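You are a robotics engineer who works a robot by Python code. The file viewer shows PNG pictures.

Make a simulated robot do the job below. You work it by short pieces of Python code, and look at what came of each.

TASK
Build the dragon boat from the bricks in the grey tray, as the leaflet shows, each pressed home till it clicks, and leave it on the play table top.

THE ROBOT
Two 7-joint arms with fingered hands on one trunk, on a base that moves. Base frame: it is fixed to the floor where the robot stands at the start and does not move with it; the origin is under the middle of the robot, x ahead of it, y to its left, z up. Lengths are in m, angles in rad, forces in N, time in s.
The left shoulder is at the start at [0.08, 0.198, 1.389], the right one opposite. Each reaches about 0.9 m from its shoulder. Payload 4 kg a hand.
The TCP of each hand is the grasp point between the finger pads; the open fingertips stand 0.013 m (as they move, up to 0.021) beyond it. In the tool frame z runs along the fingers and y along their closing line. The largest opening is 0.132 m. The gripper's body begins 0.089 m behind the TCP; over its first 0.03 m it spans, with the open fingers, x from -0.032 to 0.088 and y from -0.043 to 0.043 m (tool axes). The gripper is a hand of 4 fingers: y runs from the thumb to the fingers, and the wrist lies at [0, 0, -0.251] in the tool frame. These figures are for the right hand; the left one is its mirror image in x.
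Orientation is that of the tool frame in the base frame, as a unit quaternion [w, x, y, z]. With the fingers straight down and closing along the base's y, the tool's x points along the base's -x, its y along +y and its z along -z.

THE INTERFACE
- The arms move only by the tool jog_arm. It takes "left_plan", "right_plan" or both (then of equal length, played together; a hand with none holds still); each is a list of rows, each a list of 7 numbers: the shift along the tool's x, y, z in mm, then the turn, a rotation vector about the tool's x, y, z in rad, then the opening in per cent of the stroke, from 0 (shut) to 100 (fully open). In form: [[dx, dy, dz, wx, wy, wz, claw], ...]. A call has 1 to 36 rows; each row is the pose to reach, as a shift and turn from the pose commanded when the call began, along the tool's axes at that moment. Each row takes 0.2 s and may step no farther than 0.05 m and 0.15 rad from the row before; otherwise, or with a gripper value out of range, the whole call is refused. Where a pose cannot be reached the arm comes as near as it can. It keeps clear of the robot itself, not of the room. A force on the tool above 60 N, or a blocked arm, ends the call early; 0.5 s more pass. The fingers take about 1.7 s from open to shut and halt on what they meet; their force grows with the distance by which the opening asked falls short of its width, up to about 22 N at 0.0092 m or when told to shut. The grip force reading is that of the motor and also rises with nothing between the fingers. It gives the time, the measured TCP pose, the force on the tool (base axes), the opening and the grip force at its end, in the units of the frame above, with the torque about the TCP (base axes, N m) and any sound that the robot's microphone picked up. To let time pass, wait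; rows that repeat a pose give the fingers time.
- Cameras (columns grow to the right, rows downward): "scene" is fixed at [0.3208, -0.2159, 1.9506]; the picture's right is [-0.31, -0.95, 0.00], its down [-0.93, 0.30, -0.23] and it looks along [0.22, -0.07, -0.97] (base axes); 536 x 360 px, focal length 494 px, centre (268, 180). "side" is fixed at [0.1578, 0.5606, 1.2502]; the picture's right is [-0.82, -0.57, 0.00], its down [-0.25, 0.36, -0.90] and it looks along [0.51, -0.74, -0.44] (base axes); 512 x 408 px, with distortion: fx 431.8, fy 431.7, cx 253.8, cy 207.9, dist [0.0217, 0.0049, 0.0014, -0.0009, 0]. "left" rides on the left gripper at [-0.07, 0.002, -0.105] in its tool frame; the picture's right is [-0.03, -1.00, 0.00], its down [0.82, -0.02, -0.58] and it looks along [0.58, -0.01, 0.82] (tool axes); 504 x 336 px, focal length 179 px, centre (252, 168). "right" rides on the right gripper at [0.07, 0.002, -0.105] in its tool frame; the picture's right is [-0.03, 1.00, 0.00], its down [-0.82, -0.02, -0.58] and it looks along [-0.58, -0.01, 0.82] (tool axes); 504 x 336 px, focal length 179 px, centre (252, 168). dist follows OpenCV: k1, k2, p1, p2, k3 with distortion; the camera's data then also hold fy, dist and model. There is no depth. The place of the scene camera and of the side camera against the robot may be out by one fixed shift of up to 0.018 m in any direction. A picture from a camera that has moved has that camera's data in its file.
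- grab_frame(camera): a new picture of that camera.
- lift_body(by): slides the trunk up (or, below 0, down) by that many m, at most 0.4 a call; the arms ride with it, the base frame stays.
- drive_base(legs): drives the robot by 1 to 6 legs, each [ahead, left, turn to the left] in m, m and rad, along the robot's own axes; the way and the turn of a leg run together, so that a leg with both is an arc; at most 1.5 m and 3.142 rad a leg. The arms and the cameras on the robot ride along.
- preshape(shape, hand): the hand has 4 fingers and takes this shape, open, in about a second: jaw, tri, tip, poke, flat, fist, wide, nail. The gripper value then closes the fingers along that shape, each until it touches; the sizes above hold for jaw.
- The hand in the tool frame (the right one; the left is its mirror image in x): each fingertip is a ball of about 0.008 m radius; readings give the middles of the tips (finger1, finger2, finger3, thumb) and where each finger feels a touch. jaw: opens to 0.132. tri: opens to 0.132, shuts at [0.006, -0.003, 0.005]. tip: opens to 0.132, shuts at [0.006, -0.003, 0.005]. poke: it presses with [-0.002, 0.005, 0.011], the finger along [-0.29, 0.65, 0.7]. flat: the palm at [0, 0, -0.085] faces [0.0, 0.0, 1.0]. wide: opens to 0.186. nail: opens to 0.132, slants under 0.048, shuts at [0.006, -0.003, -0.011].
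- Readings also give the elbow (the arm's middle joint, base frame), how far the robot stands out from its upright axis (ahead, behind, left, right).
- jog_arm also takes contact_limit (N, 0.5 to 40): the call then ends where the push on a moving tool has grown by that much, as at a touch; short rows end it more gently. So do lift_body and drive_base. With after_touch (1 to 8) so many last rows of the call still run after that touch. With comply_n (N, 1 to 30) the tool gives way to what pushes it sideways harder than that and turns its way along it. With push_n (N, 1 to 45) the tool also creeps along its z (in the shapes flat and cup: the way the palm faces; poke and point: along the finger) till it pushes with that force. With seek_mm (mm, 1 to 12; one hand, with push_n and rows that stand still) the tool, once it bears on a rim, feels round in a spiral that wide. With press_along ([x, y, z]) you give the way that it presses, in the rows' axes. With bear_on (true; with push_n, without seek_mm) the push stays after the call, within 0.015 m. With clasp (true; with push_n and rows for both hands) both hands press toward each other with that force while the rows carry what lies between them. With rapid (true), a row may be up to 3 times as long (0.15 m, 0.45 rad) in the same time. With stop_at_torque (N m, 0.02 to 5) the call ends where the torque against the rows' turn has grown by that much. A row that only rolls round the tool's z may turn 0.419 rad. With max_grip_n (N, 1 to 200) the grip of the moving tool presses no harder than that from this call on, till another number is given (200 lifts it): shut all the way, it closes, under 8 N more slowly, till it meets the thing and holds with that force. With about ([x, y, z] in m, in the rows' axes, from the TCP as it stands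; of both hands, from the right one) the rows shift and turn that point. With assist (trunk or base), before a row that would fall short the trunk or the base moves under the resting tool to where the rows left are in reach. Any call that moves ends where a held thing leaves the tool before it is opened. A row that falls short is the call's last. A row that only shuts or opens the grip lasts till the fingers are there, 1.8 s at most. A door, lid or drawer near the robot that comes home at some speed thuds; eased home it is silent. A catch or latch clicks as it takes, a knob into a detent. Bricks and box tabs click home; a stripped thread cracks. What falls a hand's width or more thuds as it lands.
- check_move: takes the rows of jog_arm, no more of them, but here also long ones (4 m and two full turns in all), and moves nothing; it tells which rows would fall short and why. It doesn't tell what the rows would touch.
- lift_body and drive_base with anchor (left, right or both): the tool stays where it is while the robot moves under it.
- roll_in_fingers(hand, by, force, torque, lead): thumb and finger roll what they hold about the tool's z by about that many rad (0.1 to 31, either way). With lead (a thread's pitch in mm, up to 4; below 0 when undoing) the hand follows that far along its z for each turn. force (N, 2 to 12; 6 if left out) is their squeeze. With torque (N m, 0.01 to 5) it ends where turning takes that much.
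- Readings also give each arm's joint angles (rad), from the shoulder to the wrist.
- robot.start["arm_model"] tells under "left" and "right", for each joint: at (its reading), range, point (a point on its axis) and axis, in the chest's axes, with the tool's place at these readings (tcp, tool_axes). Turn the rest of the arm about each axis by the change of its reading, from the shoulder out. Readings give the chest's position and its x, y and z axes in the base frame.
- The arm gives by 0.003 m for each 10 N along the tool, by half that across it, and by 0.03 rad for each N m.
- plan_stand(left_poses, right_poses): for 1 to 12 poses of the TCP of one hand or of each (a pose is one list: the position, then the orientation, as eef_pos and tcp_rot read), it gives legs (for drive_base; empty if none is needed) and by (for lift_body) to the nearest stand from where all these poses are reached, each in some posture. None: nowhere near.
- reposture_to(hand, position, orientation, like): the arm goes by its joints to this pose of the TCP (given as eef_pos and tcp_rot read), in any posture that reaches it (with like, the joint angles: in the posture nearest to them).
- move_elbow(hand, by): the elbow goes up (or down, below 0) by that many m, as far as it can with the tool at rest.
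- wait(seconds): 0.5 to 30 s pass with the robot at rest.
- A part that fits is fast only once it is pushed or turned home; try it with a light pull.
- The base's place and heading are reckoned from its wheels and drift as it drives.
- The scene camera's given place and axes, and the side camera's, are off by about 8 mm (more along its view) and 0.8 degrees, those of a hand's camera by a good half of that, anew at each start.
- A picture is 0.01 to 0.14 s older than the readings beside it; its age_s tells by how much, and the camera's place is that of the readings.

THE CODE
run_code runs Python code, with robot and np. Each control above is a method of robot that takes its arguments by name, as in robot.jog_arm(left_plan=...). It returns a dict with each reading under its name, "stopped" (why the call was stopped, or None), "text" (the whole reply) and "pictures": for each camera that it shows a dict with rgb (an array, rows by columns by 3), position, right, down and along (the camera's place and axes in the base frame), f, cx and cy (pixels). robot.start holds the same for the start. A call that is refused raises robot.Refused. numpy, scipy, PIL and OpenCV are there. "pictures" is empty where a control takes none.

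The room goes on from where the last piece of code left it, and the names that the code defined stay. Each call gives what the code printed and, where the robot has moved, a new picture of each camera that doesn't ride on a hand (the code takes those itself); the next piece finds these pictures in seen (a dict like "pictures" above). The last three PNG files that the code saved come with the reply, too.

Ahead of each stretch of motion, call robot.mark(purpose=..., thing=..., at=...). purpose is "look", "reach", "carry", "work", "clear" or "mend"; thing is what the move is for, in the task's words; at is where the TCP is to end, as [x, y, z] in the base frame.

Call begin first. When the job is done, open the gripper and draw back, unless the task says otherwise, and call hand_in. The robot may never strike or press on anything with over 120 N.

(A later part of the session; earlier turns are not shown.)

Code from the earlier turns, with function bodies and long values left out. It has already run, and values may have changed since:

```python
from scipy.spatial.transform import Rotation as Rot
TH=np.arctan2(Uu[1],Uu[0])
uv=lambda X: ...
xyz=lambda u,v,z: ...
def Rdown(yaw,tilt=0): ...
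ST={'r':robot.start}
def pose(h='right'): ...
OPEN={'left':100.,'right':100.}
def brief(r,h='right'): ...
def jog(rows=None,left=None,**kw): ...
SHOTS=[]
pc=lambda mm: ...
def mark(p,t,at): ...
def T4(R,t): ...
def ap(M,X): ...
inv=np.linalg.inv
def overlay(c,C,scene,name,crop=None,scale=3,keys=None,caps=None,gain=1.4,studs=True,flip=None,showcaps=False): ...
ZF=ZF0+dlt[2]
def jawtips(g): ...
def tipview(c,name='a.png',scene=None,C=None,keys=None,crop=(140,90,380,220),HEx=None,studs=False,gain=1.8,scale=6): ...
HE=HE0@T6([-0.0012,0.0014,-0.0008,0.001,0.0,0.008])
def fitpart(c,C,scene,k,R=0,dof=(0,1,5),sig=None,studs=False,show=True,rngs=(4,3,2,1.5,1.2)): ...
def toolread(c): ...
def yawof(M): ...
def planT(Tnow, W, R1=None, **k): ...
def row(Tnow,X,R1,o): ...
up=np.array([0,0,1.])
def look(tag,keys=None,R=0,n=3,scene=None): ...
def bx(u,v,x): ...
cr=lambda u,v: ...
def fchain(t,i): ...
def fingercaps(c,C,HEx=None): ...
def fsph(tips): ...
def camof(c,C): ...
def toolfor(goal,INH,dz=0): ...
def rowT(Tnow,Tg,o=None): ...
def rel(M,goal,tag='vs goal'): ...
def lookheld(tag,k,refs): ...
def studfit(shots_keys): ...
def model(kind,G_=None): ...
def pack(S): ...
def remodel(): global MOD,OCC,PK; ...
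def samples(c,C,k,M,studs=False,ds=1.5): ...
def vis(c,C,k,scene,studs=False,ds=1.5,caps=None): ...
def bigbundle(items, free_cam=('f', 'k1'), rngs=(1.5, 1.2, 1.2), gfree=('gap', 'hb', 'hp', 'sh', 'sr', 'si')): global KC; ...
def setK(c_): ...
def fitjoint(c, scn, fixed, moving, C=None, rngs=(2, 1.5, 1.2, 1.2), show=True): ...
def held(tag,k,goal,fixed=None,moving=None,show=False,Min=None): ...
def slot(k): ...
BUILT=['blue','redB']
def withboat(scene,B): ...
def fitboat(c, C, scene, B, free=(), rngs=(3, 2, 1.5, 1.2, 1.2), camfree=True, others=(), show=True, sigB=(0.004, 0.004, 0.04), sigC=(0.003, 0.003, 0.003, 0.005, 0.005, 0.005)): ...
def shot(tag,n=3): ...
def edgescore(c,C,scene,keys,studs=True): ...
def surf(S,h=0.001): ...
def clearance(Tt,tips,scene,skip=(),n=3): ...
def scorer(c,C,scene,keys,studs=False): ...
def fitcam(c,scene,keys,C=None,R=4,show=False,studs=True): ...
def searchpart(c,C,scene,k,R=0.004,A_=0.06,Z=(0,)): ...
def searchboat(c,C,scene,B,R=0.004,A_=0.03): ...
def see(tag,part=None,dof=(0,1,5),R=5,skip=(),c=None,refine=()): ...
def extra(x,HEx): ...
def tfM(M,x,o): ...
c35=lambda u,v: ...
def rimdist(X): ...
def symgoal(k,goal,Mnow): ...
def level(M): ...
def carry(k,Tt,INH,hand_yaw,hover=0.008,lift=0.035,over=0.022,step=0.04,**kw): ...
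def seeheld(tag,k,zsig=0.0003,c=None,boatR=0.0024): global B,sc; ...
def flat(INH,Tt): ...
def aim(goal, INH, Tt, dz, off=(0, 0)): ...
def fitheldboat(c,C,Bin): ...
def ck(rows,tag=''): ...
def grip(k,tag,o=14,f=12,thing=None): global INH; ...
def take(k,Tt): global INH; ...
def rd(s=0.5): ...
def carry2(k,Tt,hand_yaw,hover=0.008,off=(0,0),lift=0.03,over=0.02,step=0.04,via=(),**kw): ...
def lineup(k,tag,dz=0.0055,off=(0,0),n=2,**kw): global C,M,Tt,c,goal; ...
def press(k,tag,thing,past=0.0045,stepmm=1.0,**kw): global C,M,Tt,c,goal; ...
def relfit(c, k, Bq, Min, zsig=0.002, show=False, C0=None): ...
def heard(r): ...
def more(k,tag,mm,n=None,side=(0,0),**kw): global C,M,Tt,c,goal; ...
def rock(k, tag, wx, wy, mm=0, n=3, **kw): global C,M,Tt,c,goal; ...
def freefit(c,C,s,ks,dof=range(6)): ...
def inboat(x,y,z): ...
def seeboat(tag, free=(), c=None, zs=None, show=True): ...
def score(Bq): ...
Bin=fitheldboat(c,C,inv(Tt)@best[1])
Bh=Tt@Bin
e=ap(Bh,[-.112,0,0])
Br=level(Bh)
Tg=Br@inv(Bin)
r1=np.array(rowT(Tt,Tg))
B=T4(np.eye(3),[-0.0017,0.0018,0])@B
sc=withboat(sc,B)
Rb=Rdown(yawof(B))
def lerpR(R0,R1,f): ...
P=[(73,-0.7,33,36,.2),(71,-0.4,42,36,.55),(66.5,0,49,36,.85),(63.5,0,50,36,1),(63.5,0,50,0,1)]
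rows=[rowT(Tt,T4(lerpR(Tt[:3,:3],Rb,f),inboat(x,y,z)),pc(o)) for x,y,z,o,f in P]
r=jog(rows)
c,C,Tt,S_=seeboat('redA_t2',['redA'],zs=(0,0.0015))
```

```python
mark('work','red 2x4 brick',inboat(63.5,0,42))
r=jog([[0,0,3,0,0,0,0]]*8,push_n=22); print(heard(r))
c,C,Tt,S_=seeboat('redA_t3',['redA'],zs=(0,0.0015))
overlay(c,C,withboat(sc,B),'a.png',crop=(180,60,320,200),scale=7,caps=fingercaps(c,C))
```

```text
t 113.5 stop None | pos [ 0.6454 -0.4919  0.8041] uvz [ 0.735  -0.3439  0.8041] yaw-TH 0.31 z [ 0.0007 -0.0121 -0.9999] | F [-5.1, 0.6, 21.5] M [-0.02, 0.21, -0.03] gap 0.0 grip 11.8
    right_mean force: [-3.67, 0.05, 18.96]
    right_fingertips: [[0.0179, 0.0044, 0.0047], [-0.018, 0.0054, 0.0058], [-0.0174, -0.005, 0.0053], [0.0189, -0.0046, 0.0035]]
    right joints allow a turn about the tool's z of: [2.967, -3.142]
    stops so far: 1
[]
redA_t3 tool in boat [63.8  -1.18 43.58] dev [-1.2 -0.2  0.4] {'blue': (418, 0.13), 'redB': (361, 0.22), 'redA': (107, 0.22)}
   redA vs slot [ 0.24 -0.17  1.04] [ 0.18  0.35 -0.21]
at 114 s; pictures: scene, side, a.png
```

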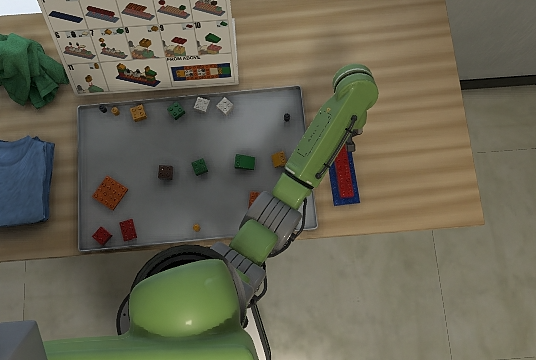

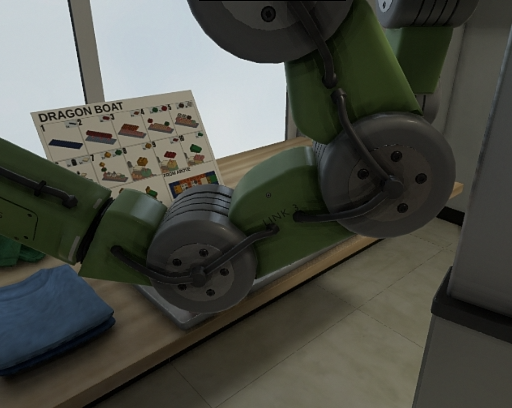

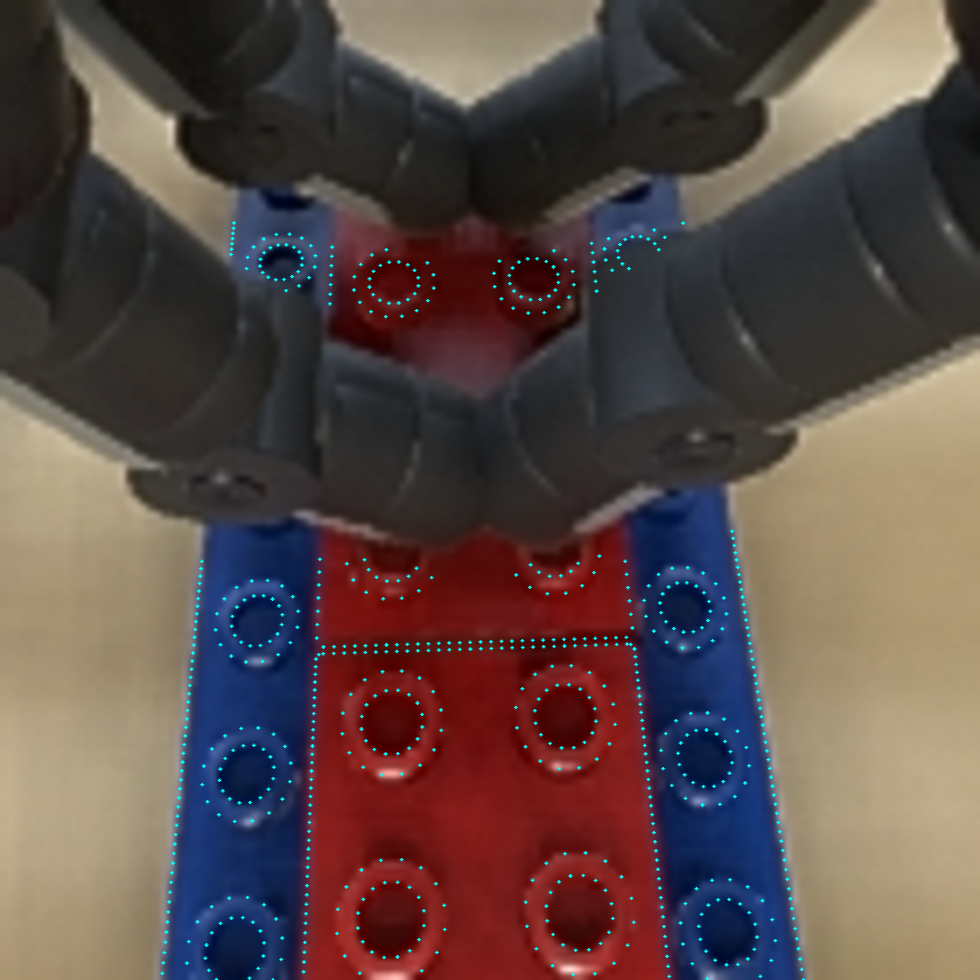

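```python
def _shot(tag,n=3):
    rr=[robot.grab_frame(camera='right') for i in range(n)]
    for x in rr:
        if 'heard' in x['text'] or 'sound' in x['text'] or 'click' in x['text']: print('IN FRAME REPLY:',x['text'][:300])
    rs=[x['pictures']['right'] for x in rr]
    c=dict(rs[-1]); c['rgb']=np.mean([x['rgb'].astype(float) for x in rs],0)
    c['p'],c['R']=pose(); c['tag']=tag; c['tips']=ST['r']['right_fingertips']; SHOTS.append(c); return c
print(robot.grab_frame(camera='right')['text'][:600])
r=jog([[1,0.3,0,0,0,0,0],[2,0.6,0,0,0,0,0]]+[[3,1,0,0,0,0,0]]*6,push_n=35); print(heard(r))
c,C,Tt,S_=seeboat('redA_t4',['redA'],zs=(0,0.0015))
```

```text
taken
t 115.3 stop None | pos [ 0.6453 -0.4935  0.8021] uvz [ 0.7353 -0.3454  0.8021] yaw-TH 0.43 z [ 0.0077 -0.0229 -0.9997] | F [-1.0, -0.2, 35.1] M [-0.05, 0.06, -0.05] gap 0.0 grip 12.4
    right_mean force: [-0.66, -1.29, 34.39]
    right_fingertips: [[0.0179, 0.0044, 0.0047], [-0.0185, 0.0049, 0.0051], [-0.0174, -0.005, 0.0053], [0.0189, -0.0046, 0.0035]]
    right joints allow a turn about the tool's z of: [2.967, -3.142]
    heard: click
    stops so far: 1
['heard: click']
redA_t4 tool in boat [63.25 -1.12 42.48] dev [-1.4  0.5  0. ] {'blue': (429, 0.13), 'redB': (357, 0.22), 'redA': (100, 0.2)}
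   redA vs slot [-0.51 -0.04  0.91] [-0.1   0.14 -0.02]
at 115 s; pictures: scene, side
```

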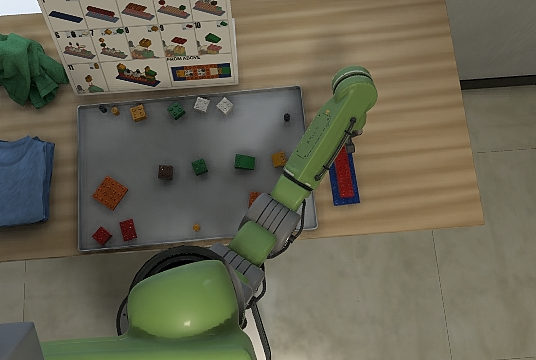

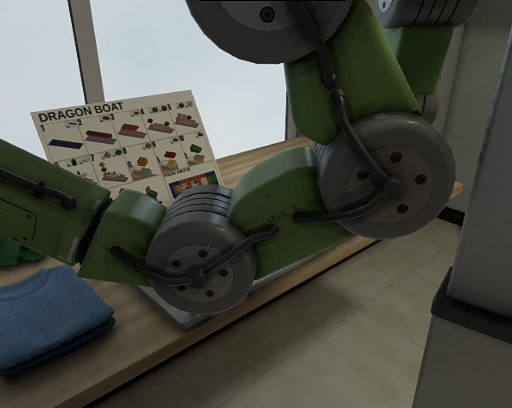

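```python
p=np.array(ST['r']['right_eef_pos'])
mark('clear','red 2x4 brick',p+up*0.075)
r=robot.lift_body(by=0.10); ST['r']=r; brief(r); print(r['chest position'],r['trunk travel left (down, up)'],r['left_eef_pos'])
c,C,Tt=see('up1',R=4,skip=BUILT)
C,s_,B2=fitboat(c,C,sc,searchboat(c,C,sc,B,0.004,0.02),others=[k for k in sc if k not in BUILT]); rel(B2,B,'boat moved'); B=B2; sc=withboat(sc,B); Tt=C@inv(HE)
print(uv(B[:3,3]),np.degrees(yawof(B)-TH))
o=freefit(c,C,sc,['redC','redB','redA'])
overlay(c,C,sc,'a.png',crop=(100,40,420,336),scale=3,caps=fingercaps(c,C))
```

```text
t 117.1 stop None | pos [ 0.6414 -0.4894  0.8838] uvz [ 0.7306 -0.3423  0.8838] yaw-TH 0.65 z [-0.002   0.0002 -1.    ] | F [0.1, 0.2, 0.2] M [-0.04, 0.0, -0.03] gap 0.0 grip 11.5
    right_fingertips: [[0.0179, 0.0044, 0.0047], [-0.0185, 0.0049, 0.0051], [-0.0174, -0.005, 0.0053], [0.0187, -0.0054, 0.0043]]
    stops so far: 1
[0.27, 0.0779, 1.3674] [-0.778, 0.062] [0.6439, 0.4571, 1.0012]
pts 585 med|e| 0.184 inl 0.83
tool uv [ 0.7322 -0.342 ] over floor 117.7 z [-0.0005  0.0008 -1.    ] dev [ 1.3  0.3 -1. ]
pts 1481 med|e| 0.201 inl 0.85
boat moved [1.48 0.58 0.  ] [ 0.    0.   -0.08]
[ 0.6715 -0.3433  0.7612] 0.44676606925732804
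redC [ 0.75 -0.09  1.67] [ 0.02 -0.17  0.3 ] [(41, 0.24)]
redB [-0.04 -0.17  0.96] [-0.46 -0.03  0.08] [(383, 0.18)]
redA [-0.39  0.09  2.25] [ 0.02 -0.03  0.07] [(128, 0.22)]
at 117 s; pictures: scene, side, a.png
```

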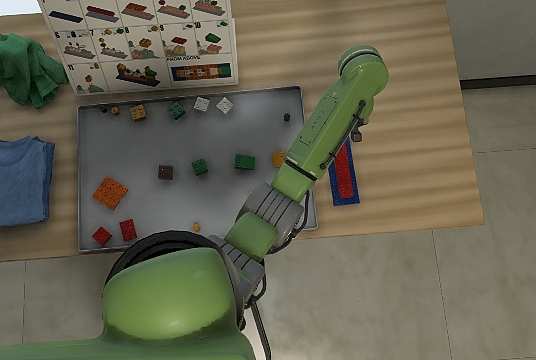

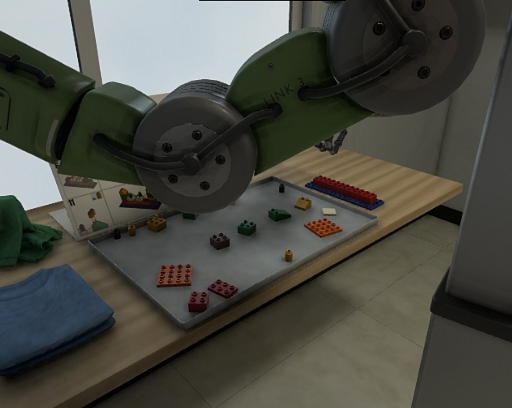

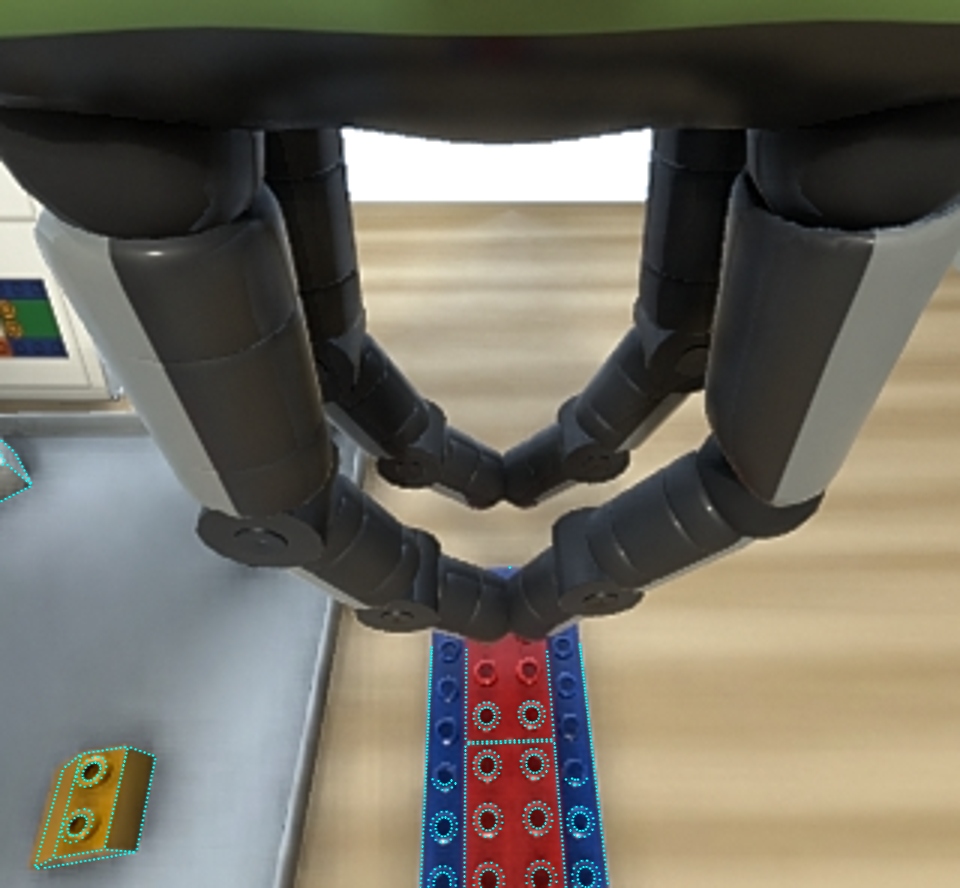

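```python
def handyaw(M,want,n=4):
    ya=yawof(M); st=2*np.pi/n; return ya+np.round((want-ya)/st)*st
M=sc['orangeR']; hy=handyaw(M,TH); print(np.degrees(hy-TH))
X=M[:3,3].copy(); X[2]=ZF+0.015; print(clearance(T4(Rdown(hy),X),jawtips(.072),sc,n=4))
X[2]=ZF+0.030
rows=planT(Tt,[[X[0],X[1],0.835],X],Rdown(hy),op=pc(72),rwin=(0,0.85),owin=(0,0.7),rad=0.04,step=0.04); print(len(rows)); ck(rows)
mark('reach','orange 4x4 plate',X-up*0.015)
r=jog(rows)
c,C,Tt=see('orR_h','orangeR')
overlay(c,C,sc,'a.png',crop=(100,40,420,300),scale=3,caps=fingercaps(c,C))
```

```text
-13.572033091311933
[('orangeR', 4.3), ('tile', 21.0), ('rim', 29.8), ('gslope', 60.0)]
10
 every row is in reach
t 119.6 stop None | pos [ 0.5347 -0.2571  0.7953] uvz [ 0.5771 -0.1379  0.7953] yaw-TH -13.05 z [-0.0015  0.0024 -1.    ] | F [0.8, 0.4, -0.1] M [0.01, 0.03, -0.01] gap 0.0719 grip 0.0
    right_fingertips: [[0.0172, 0.0437, 0.0048], [-0.0183, 0.0439, 0.0052], [-0.018, -0.0447, 0.0053], [0.0181, -0.0438, 0.0056]]
    right joints allow a turn about the tool's z of: [2.269, -3.665]
    stops so far: 1
pts 1540 med|e| 0.199 inl 0.83
orangeR moved [0.23 0.8  0.  ] [0.   0.   0.17]
tool uv [ 0.5772 -0.1377] over floor 31.2 z [ 0.      0.0014 -1.    ] dev [ 0.9 -0.6 -0.4]
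  in tool [-1.39 -0.92 31.24] yaw -89.69
at 120 s; pictures: scene, side, a.png
```

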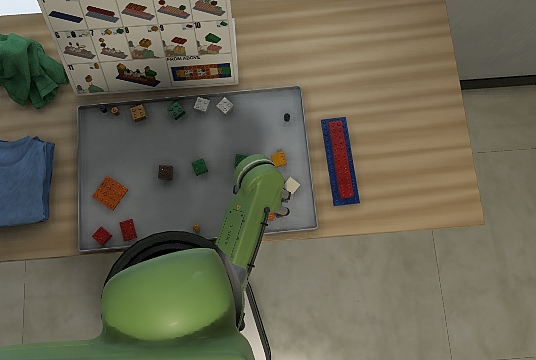

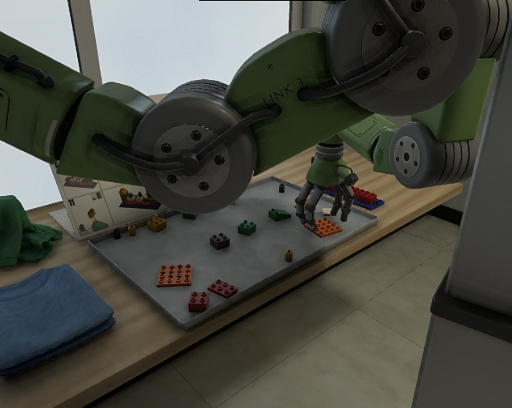

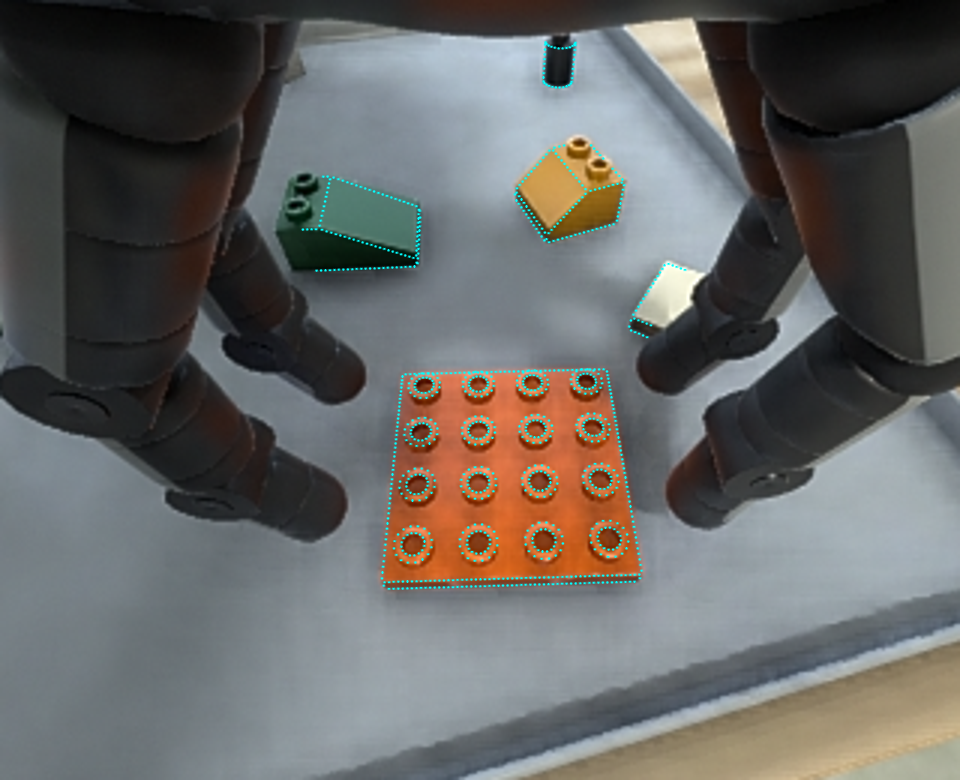

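```python
M=sc['orangeR']; hy=handyaw(M,TH); X=M[:3,3].copy()
rows=[]
for z in (.025,.019,.016,.0145,.0135,.0125):
    X[2]=ZF+z; rows.append(rowT(Tt,T4(Rdown(hy),X),pc(70)))
r=jog(rows,contact_limit=2.5)
c,C,Tt=see('orR_d','orangeR')
```

```text
t 121.3 stop None | pos [ 0.5338 -0.2589  0.7776] uvz [ 0.5766 -0.1398  0.7776] yaw-TH -13.52 z [-0.0019  0.0004 -1.    ] | F [1.1, -0.2, 4.4] M [0.01, -0.05, 0.01] gap 0.0696 grip 0.1
    right_fingertips: [[0.0184, 0.0434, 0.0054], [-0.0176, 0.0425, 0.0051], [-0.0186, -0.0436, 0.0047], [0.0182, -0.0432, 0.0057]]
    right joints allow a turn about the tool's z of: [2.269, -3.665]
    stops so far: 1
pts 1593 med|e| 0.204 inl 0.83
orangeR moved [-0.1  -0.14  0.  ] [0. 0. 0.]
tool uv [ 0.5779 -0.1396] over floor 14.0 z [-0.0013  0.0002 -1.    ] dev [ 1.1 -0.4  0.3]
  in tool [-0.05  0.93 13.97] yaw -90.18
at 121 s; pictures: scene, side
```

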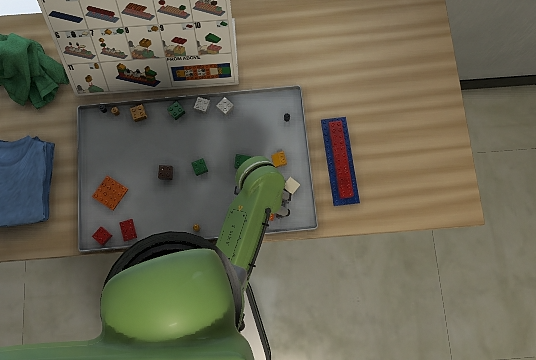

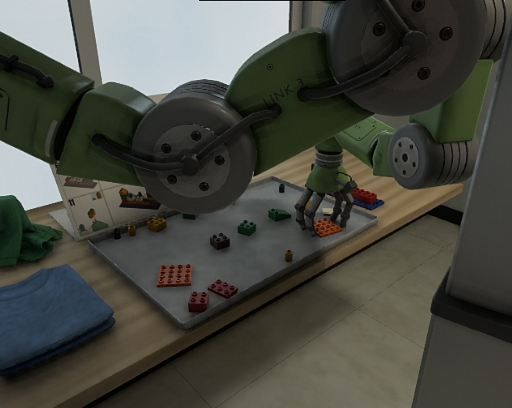

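```python
def show(r): print('gap',r['right_finger_gap'],'grip',r['right_finger_force'],'F',r['right_force'],'z %.1f'%((r['right_eef_pos'][2]-ZF)*1000),r['stopped'],heard(r)); print('  tips',r['right_fingertips']); print('  touch',r.get('right_touch'))
def jq(rows,**kw):
    r=robot.jog_arm(right_plan=[[float(x) for x in w] for w in rows],**kw); ST['r']=r; OPEN['right']=rows[-1][6]; show(r); return r
r=jq([[0,0.9,-2.2,0,0,0,pc(70)],[0,0.9,-2.2,0,0,0,pc(58)]],max_grip_n=10)
r=jq([[0,0,0,0,0,0,pc(53)]])
c,C,Tt=see('orR_g1','orangeR',dof=range(6))
tipview(c,'a.png',sc,C,crop=(140,110,380,250),scale=5)
```

```text
gap 0.0536 grip 2.5 F [-0.5, 0.7, 5.3] z 16.8 None []
  tips [[0.0182, 0.0346, 0.0046], [-0.018, 0.0338, 0.0048], [-0.0185, -0.0348, 0.0053], [0.0185, -0.034, 0.0052]]
  touch [[0.0187, 0.0312, 0.0113], [-0.0189, 0.0308, 0.0107], [-0.0183, -0.0316, 0.0115], [0.0187, -0.0307, 0.0098]]
gap 0.0536 grip 0.0 F [-0.4, -0.3, 5.7] z 16.9 None []
  tips [[0.0182, 0.0346, 0.0046], [-0.018, 0.0338, 0.0048], [-0.0172, -0.0345, 0.005], [0.0185, -0.034, 0.0052]]
  touch [[0.017, 0.0314, 0.0108], [-0.0173, 0.0303, 0.0115], [-0.018, -0.0323, 0.0107], [0.0185, -0.0306, 0.0109]]
pts 1541 med|e| 0.192 inl 0.84
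orangeR moved [ 0.14 -0.15  0.32] [ 0.29 -0.16 -0.14]
tool uv [ 0.578  -0.1387] over floor 17.4 z [-0.0005  0.0012 -1.    ] dev [ 1.1 -0.6  0.5]
  in tool [ 0.02 -0.1  17.06] yaw -90.06
at 123 s; pictures: scene, side, a.png
```

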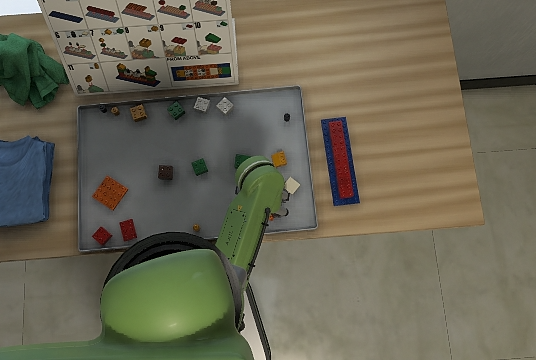

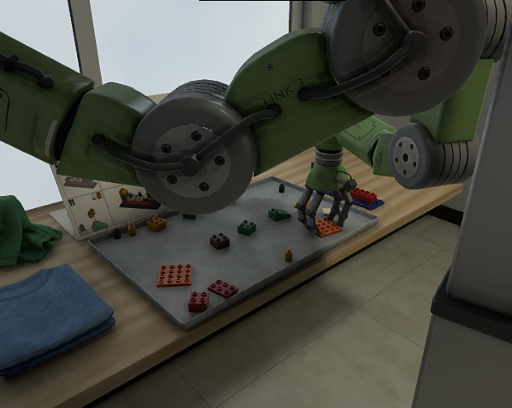

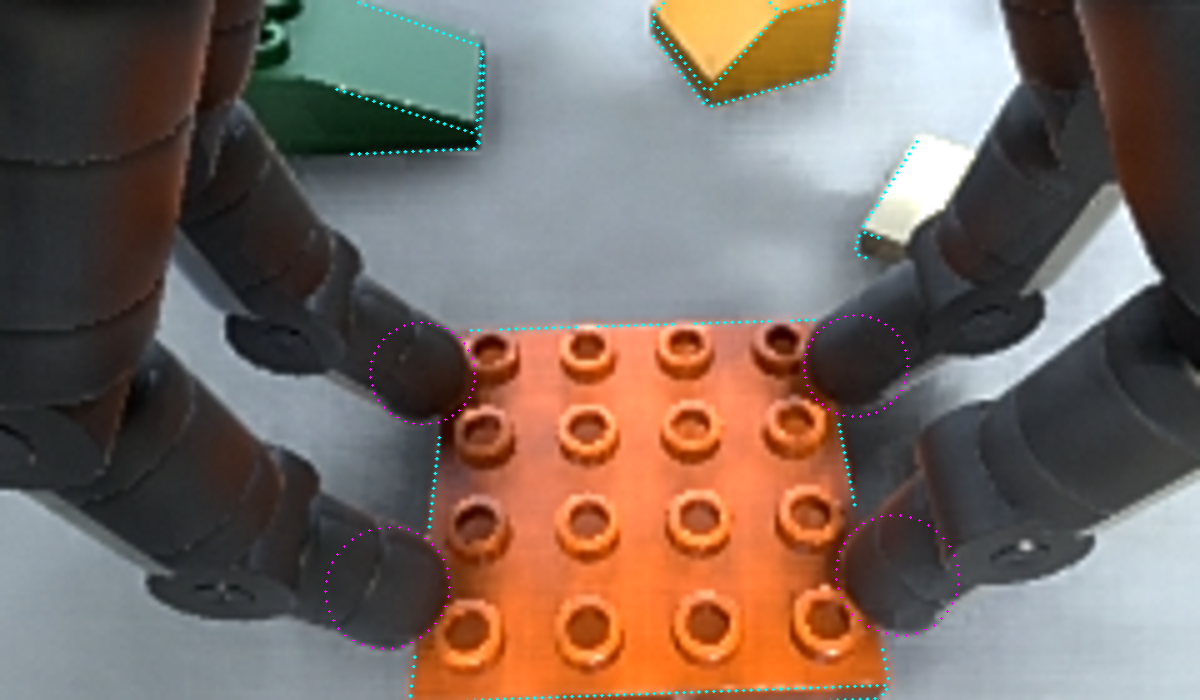

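```python
r=jq([[0,0,0,0,0,0,pc(48)]],max_grip_n=10)
c,C,Tt=see('orR_g2','orangeR',dof=range(6))
tipview(c,'a.png',sc,C,crop=(140,110,380,250),scale=5)
```

```text
gap 0.0463 grip 3.6 F [-0.1, 0.7, 9.1] z 17.5 None []
  tips [[0.0174, 0.0312, 0.0047], [-0.0184, 0.0305, 0.0047], [-0.0174, -0.0329, 0.0053], [0.0173, -0.0273, 0.0049]]
  touch [[0.0152, 0.0313, 0.0127], [-0.0218, 0.0312, 0.0131], [-0.014, -0.033, 0.0143], [0.0192, -0.0298, 0.0119]]
pts 1473 med|e| 0.203 inl 0.84
orangeR moved [ 0.55  0.05 -0.14] [0.14 0.24 0.17]
tool uv [ 0.5785 -0.1385] over floor 18.4 z [-0.0032 -0.0032 -1.    ] dev [0.5 0.7 0.7]
  in tool [ 0.37 -0.91 18.26] yaw -90.18
at 124 s; pictures: scene, side, a.png
```

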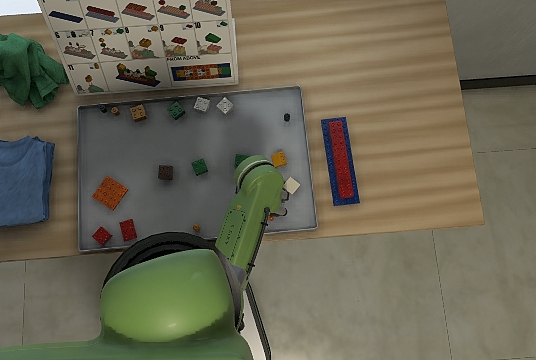

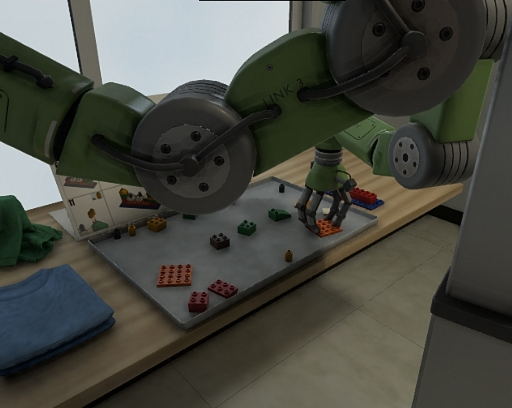

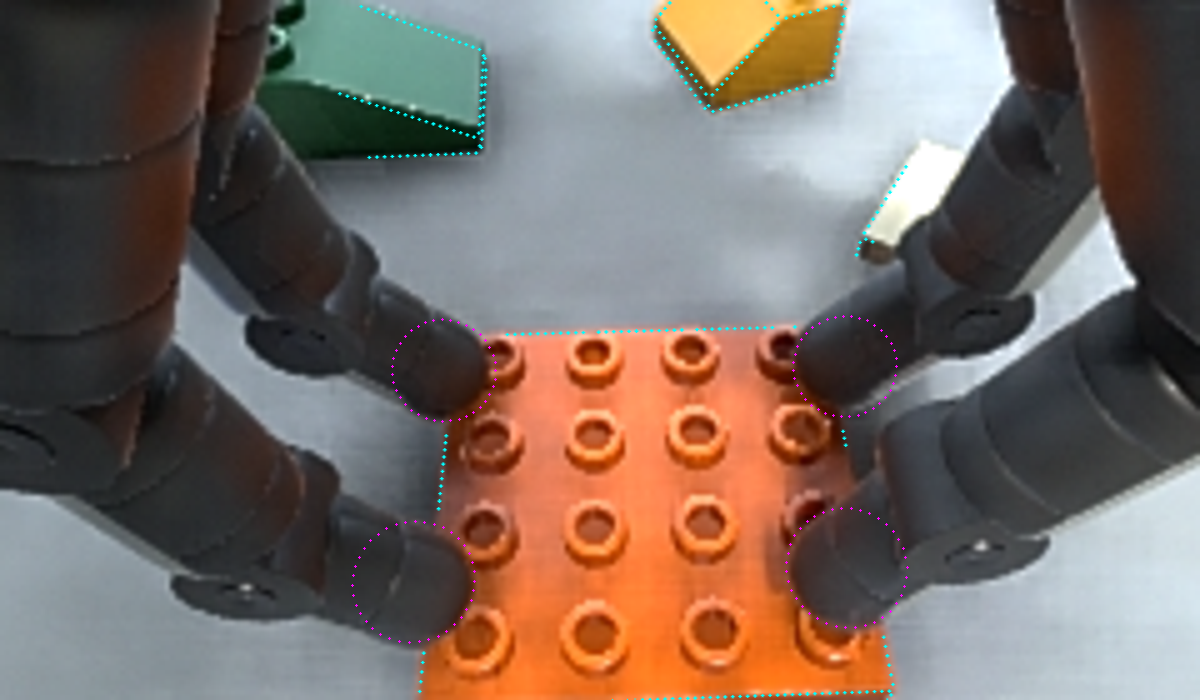

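```python
mark('mend','orange 4x4 plate',xyz(0.578,-0.1385,ZF+0.012))
r=jq([[0,0,0,0,0,0,pc(g)] for g in (56,62,68,74,80,86,86,86)],push_n=5)
c,C,Tt=see('orR_o','orangeR')
tipview(c,'a.png',sc,C,crop=(140,110,380,250),scale=5)
```

```text
gap 0.084 grip 0.0 F [-0.8, -0.1, 3.0] z 14.1 None []
  tips [[0.0186, 0.0511, 0.0047], [-0.0176, 0.0513, 0.0054], [-0.0181, -0.0525, 0.0052], [0.0179, -0.0513, 0.0049]]
  touch [None, None, [-0.0181, -0.0539, 0.0136], None]
pts 1491 med|e| 0.187 inl 0.85
orangeR moved [-0.07 -0.08  0.  ] [-0. -0. -0.]
tool uv [ 0.5777 -0.1381] over floor 14.1 z [-0.0003 -0.0001 -1.    ] dev [ 0.6 -0.3 -0.3]
  in tool [-0.47 -1.08 13.94] yaw -90.15
at 127 s; pictures: scene, side, a.png
```

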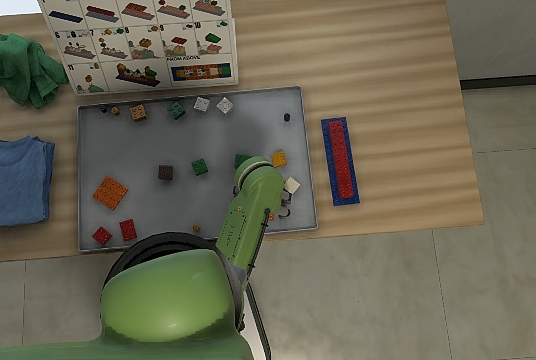

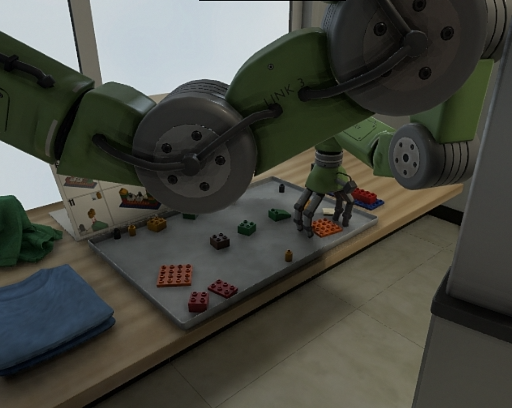

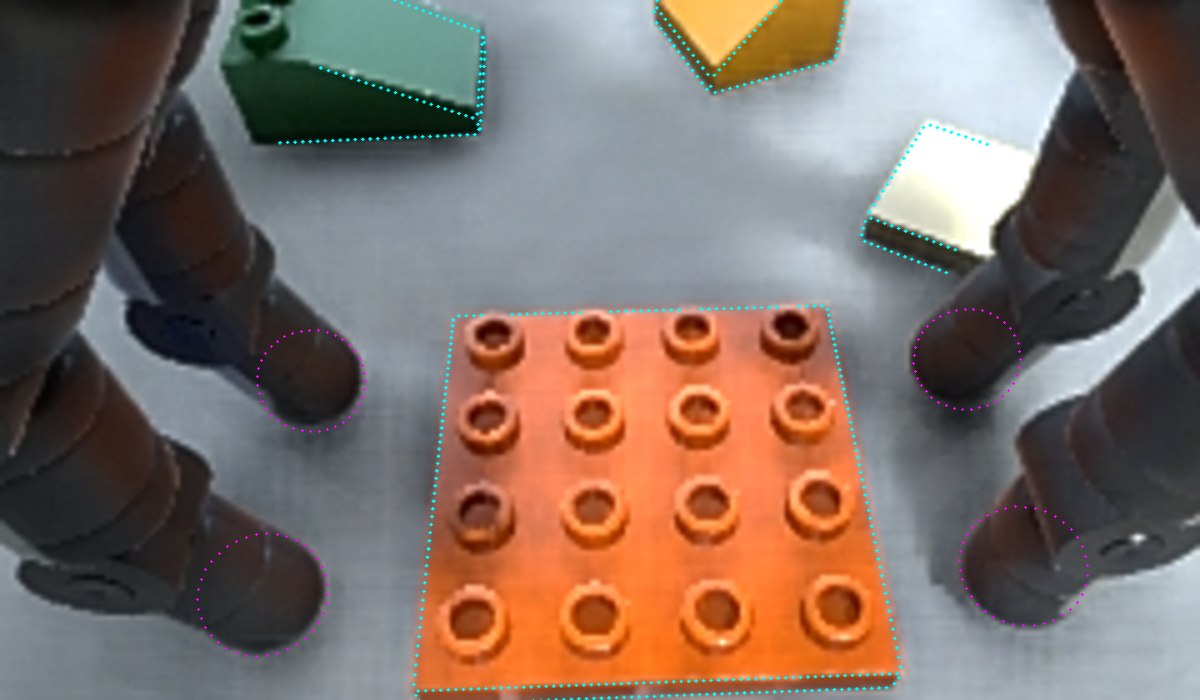

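```python
r=jq([[-4,-0.5,-2,0,0,0,pc(80)],[-8.5,-1,-2,0,0,0,pc(74)],[-8.5,-1,0,0,0,0,pc(72)],[-8.5,-1,0,0,0,0,pc(43)]],max_grip_n=6)
c,C,Tt=see('orR_g3','orangeR',dof=range(6))
tipview(c,'a.png',sc,C,crop=(140,110,380,250),scale=5)
```

```text
gap 0.0516 grip 5.4 F [-1.2, 0.9, 8.5] z 14.9 None []
  tips [[0.0179, 0.0307, 0.0042], [-0.0177, 0.032, 0.0048], [-0.0173, -0.0324, 0.0047], [0.0186, -0.0351, 0.0049]]
  touch [[0.0159, 0.0292, 0.0113], [-0.0205, 0.0312, 0.0116], [-0.0155, -0.032, 0.0108], [0.0181, -0.0315, 0.0072]]
pts 1558 med|e| 0.206 inl 0.85
orangeR moved [1.79 0.19 0.1 ] [-0.02  0.06  2.03]
tool uv [ 0.5863 -0.1416] over floor 15.3 z [-0.0011  0.0006 -1.    ] dev [1.4 0.3 0.2]
  in tool [ 8.59 -1.52 15.06] yaw -92.23
at 129 s; pictures: scene, side, a.png
```

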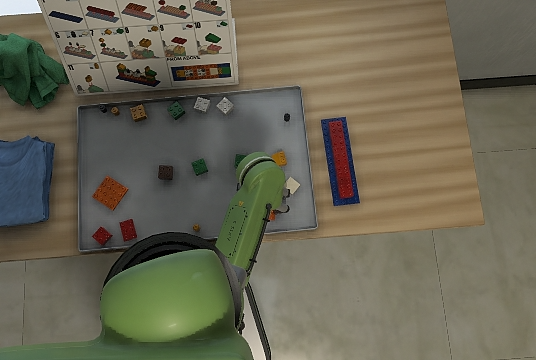

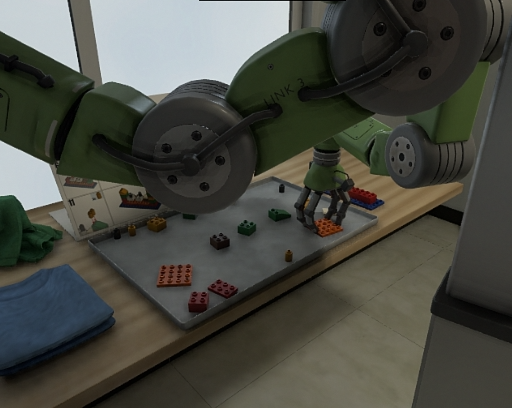

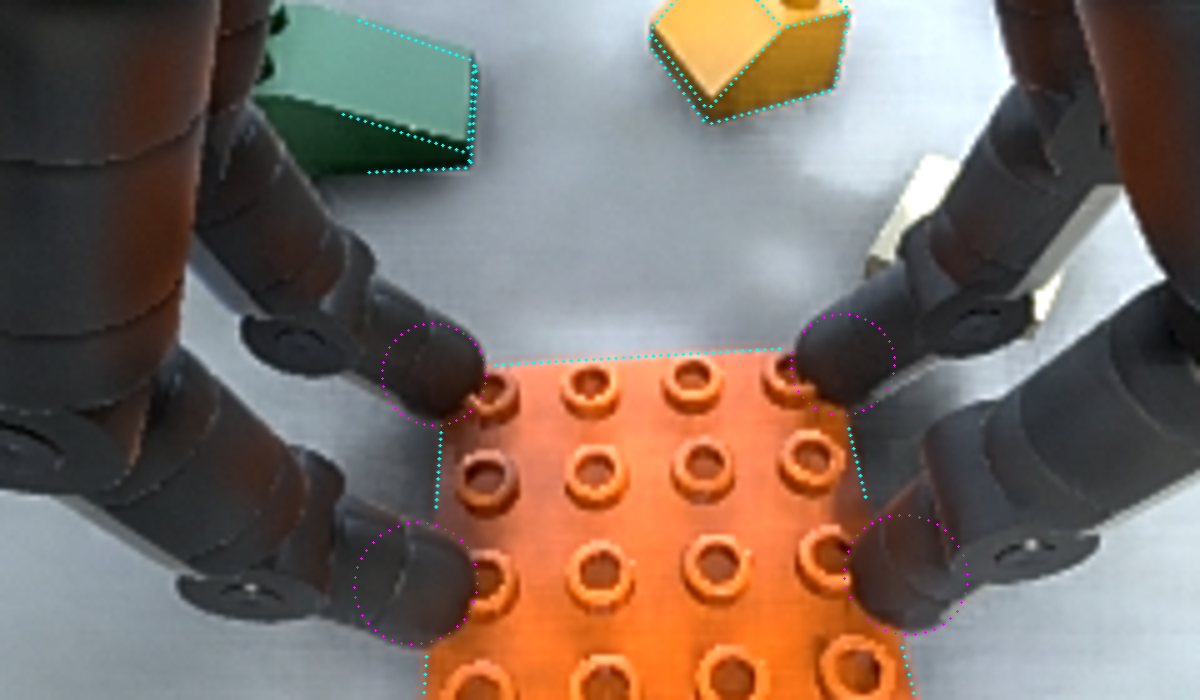

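```python
r=jq([[0,0,-z,0,0,0,pc(43)] for z in (1.5,3,5,7)])
c,C,Tt=see('orR_l1',skip=('orangeR',))
M_=searchpart(c,C,sc,'orangeR',0.0024,0.06,Z=(0,.002,.004,.006)); M_=fitpart(c,C,{**sc,'orangeR':M_},'orangeR',dof=range(6),studs=True)
print('plate over floor',(M_[2,3]-ZF)*1000,'in tool',(inv(Tt)@M_)[:3,3]*1000)
tipview(c,'a.png',{**sc,'orangeR':M_},C,crop=(140,110,380,250),scale=5)
```

```text
gap 0.0511 grip 5.7 F [-0.5, 0.2, -0.8] z 19.1 None []
  tips [[0.0179, 0.0307, 0.0042], [-0.0183, 0.0309, 0.0057], [-0.0173, -0.0324, 0.0047], [0.0186, -0.0351, 0.0049]]
  touch [[0.0145, 0.0308, 0.0132], [-0.0204, 0.0308, 0.0134], [-0.015, -0.0334, 0.0131], [0.017, -0.0306, 0.0063]]
pts 924 med|e| 0.266 inl 0.79
tool uv [ 0.5863 -0.1419] over floor 19.6 z [-0.0038  0.0014 -1.    ] dev [ 1.8 -0.   0.5]
pts 615 med|e| 0.149 inl 0.91
orangeR moved [ 0.4022 -0.0324 -0.0381] [-0.2025  0.0523 -0.0484] sg [0.0001 0.0001 0.0002 0.005  0.0077 0.0028]
plate over floor 4.243544149172718 in tool [ 8.5766 -1.6566 15.4333]
at 130 s; pictures: scene, side, a.png
```

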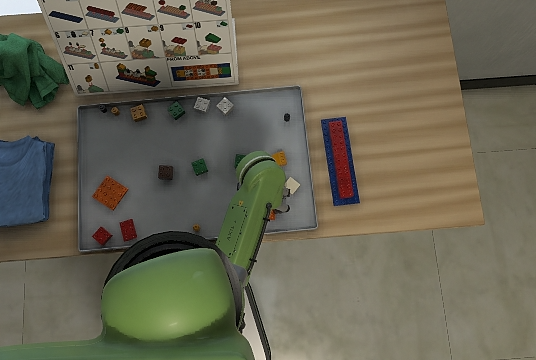

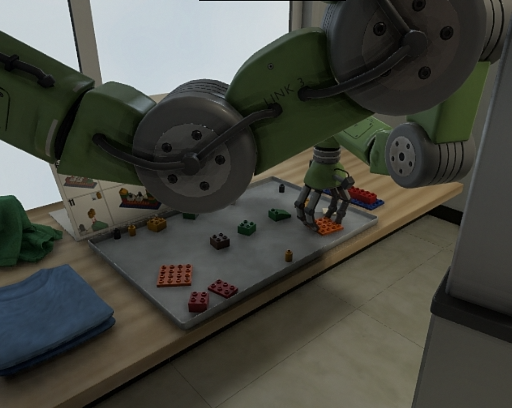

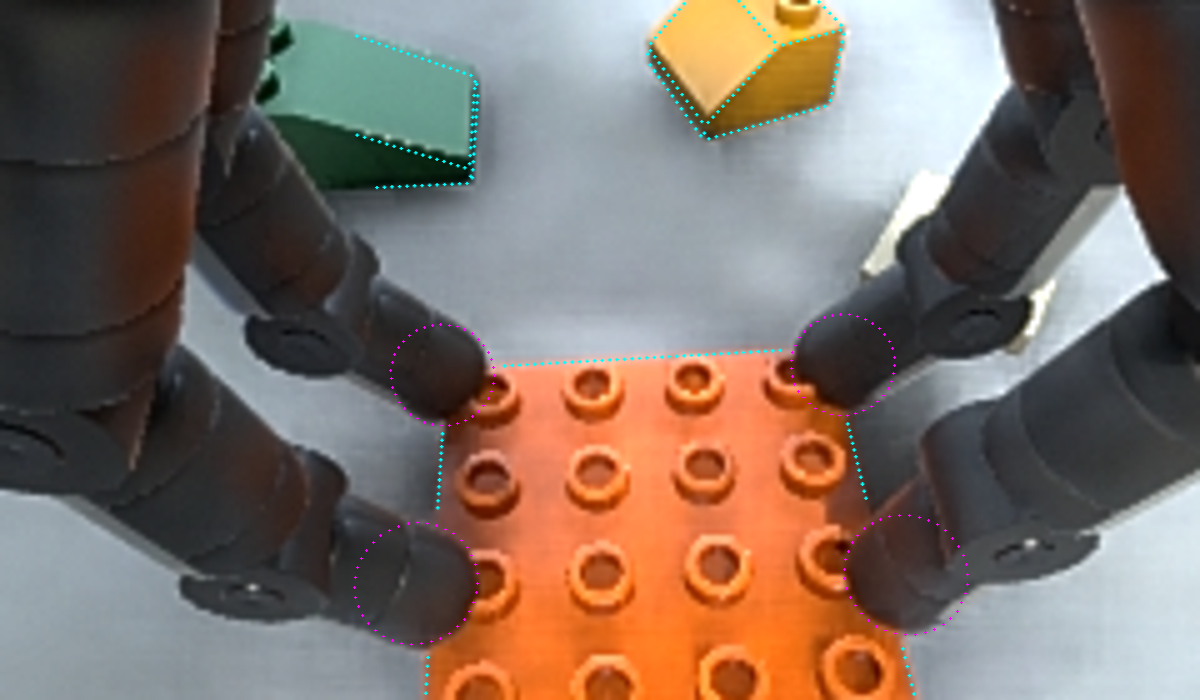

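```python
INH=inv(Tt)@M_; del sc['orangeR']; print(np.round(INH,4))
rows,X=carry2('orangeR',Tt,TH,hover=0.009,lift=0.03,over=0.010,step=0.028)
ck(rows); mark('carry','orange 4x4 plate',X)
r=jq(rows)
c=shot('orR_c'); C,Tt,M,goal=relfit(c,'orangeR',B,INH)
overlay(c,C,{**sc,'orangeR':M},'a.png',crop=(150,60,370,290),scale=4,caps=fingercaps(c,C))
```

```text
[[-0.0386 -0.9992  0.0076  0.0086]
 [-0.9992  0.0386 -0.0038 -0.0017]
 [ 0.0035 -0.0078 -1.      0.0154]
 [ 0.      0.      0.      1.    ]]
rows 12 yaw 358.2340062002313 top 0.821
 every row is in reach
gap 0.0516 grip 6.3 F [0.3, 0.3, 0.5] z 45.7 None []
  tips [[0.0179, 0.0307, 0.0042], [-0.0183, 0.0309, 0.0057], [-0.0173, -0.0324, 0.0047], [0.0186, -0.0351, 0.0049]]
  touch [[0.0137, 0.0297, 0.0144], [-0.0221, 0.0313, 0.0145], [-0.0137, -0.0331, 0.014], [0.0171, -0.0314, 0.0061]]
orR_c tool in boat [-23.93   0.62  49.8 ] dev [1.1 0.5 0.3] {'blue': (500, 0.15), 'redB': (128, 0.2), 'redC': (205, 0.24), 'redA': (195, 0.31), 'orangeR': (633, 0.15)}
   slip [ 0.04  0.03 -0.01] [-0.15 -0.06 -0.19]
   vs goal [ 0.69 -0.59  8.78] [ 0.11  0.27 -0.32]
at 133 s; pictures: scene, side, a.png
```

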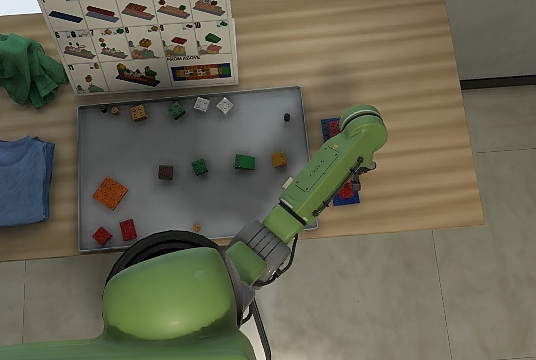

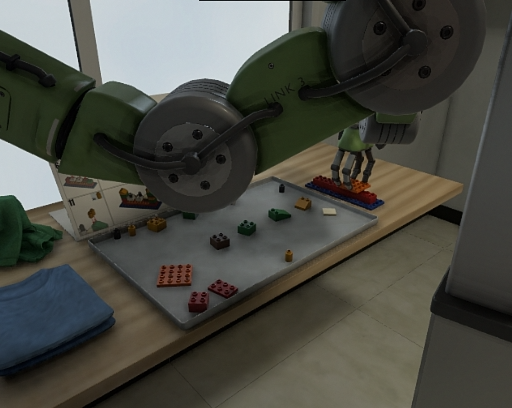

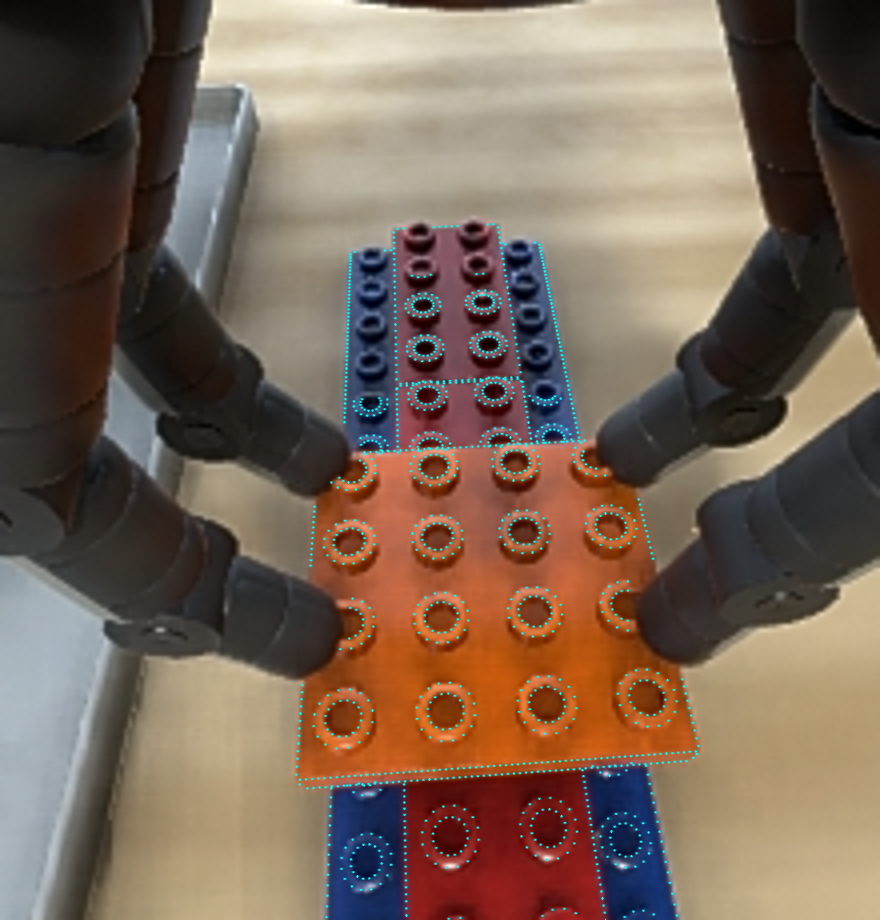

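```python
def lineup(k,tag,dz=0.0055,off=(0,0),n=2,zsig=0.0004,**kw):
    global c,C,Tt,M,goal
    Tg=aim(goal,INH,Tt,dz,off); r1=np.array(rowT(Tt,Tg)); print('move',np.round(r1[:6],3))
    rows=[list(r1[:6]*f)+[r1[6]] for f in np.linspace(0,1,n+1)[1:]]
    r=jq(rows,**kw); c=shot(tag); C,Tt,M,goal=relfit(c,k,B,INH,zsig=zsig); rel(Tt@INH,goal,'   INH vs goal')
INH=inv(Tt)@M
lineup('orangeR','orR_l',dz=0.0056)
```

```text
move [-0.565  0.754  3.179  0.     0.    -0.006]
gap 0.0516 grip 6.1 F [0.9, -1.0, -0.5] z 42.5 None []
  tips [[0.0179, 0.0307, 0.0042], [-0.0183, 0.0309, 0.0057], [-0.0173, -0.0324, 0.0047], [0.0186, -0.0351, 0.0049]]
  touch [[0.0133, 0.0301, 0.0142], [-0.0225, 0.0315, 0.0136], [-0.0139, -0.033, 0.0149], [0.0167, -0.0313, 0.006]]
orR_l tool in boat [-22.98   1.7   46.7 ] dev [ 0.6 -0.6  0.1] {'blue': (530, 0.16), 'redB': (140, 0.2), 'redC': (220, 0.24), 'redA': (213, 0.35), 'orangeR': (627, 0.16)}
   slip [-0.   -0.01  0.01] [-0.01 -0.05 -0.01]
   vs goal [-0.38  0.36  5.68] [ 0.17  0.2  -0.34]
   INH vs goal [-0.38  0.38  5.67] [ 0.18  0.25 -0.33]
at 134 s; pictures: scene, side
```

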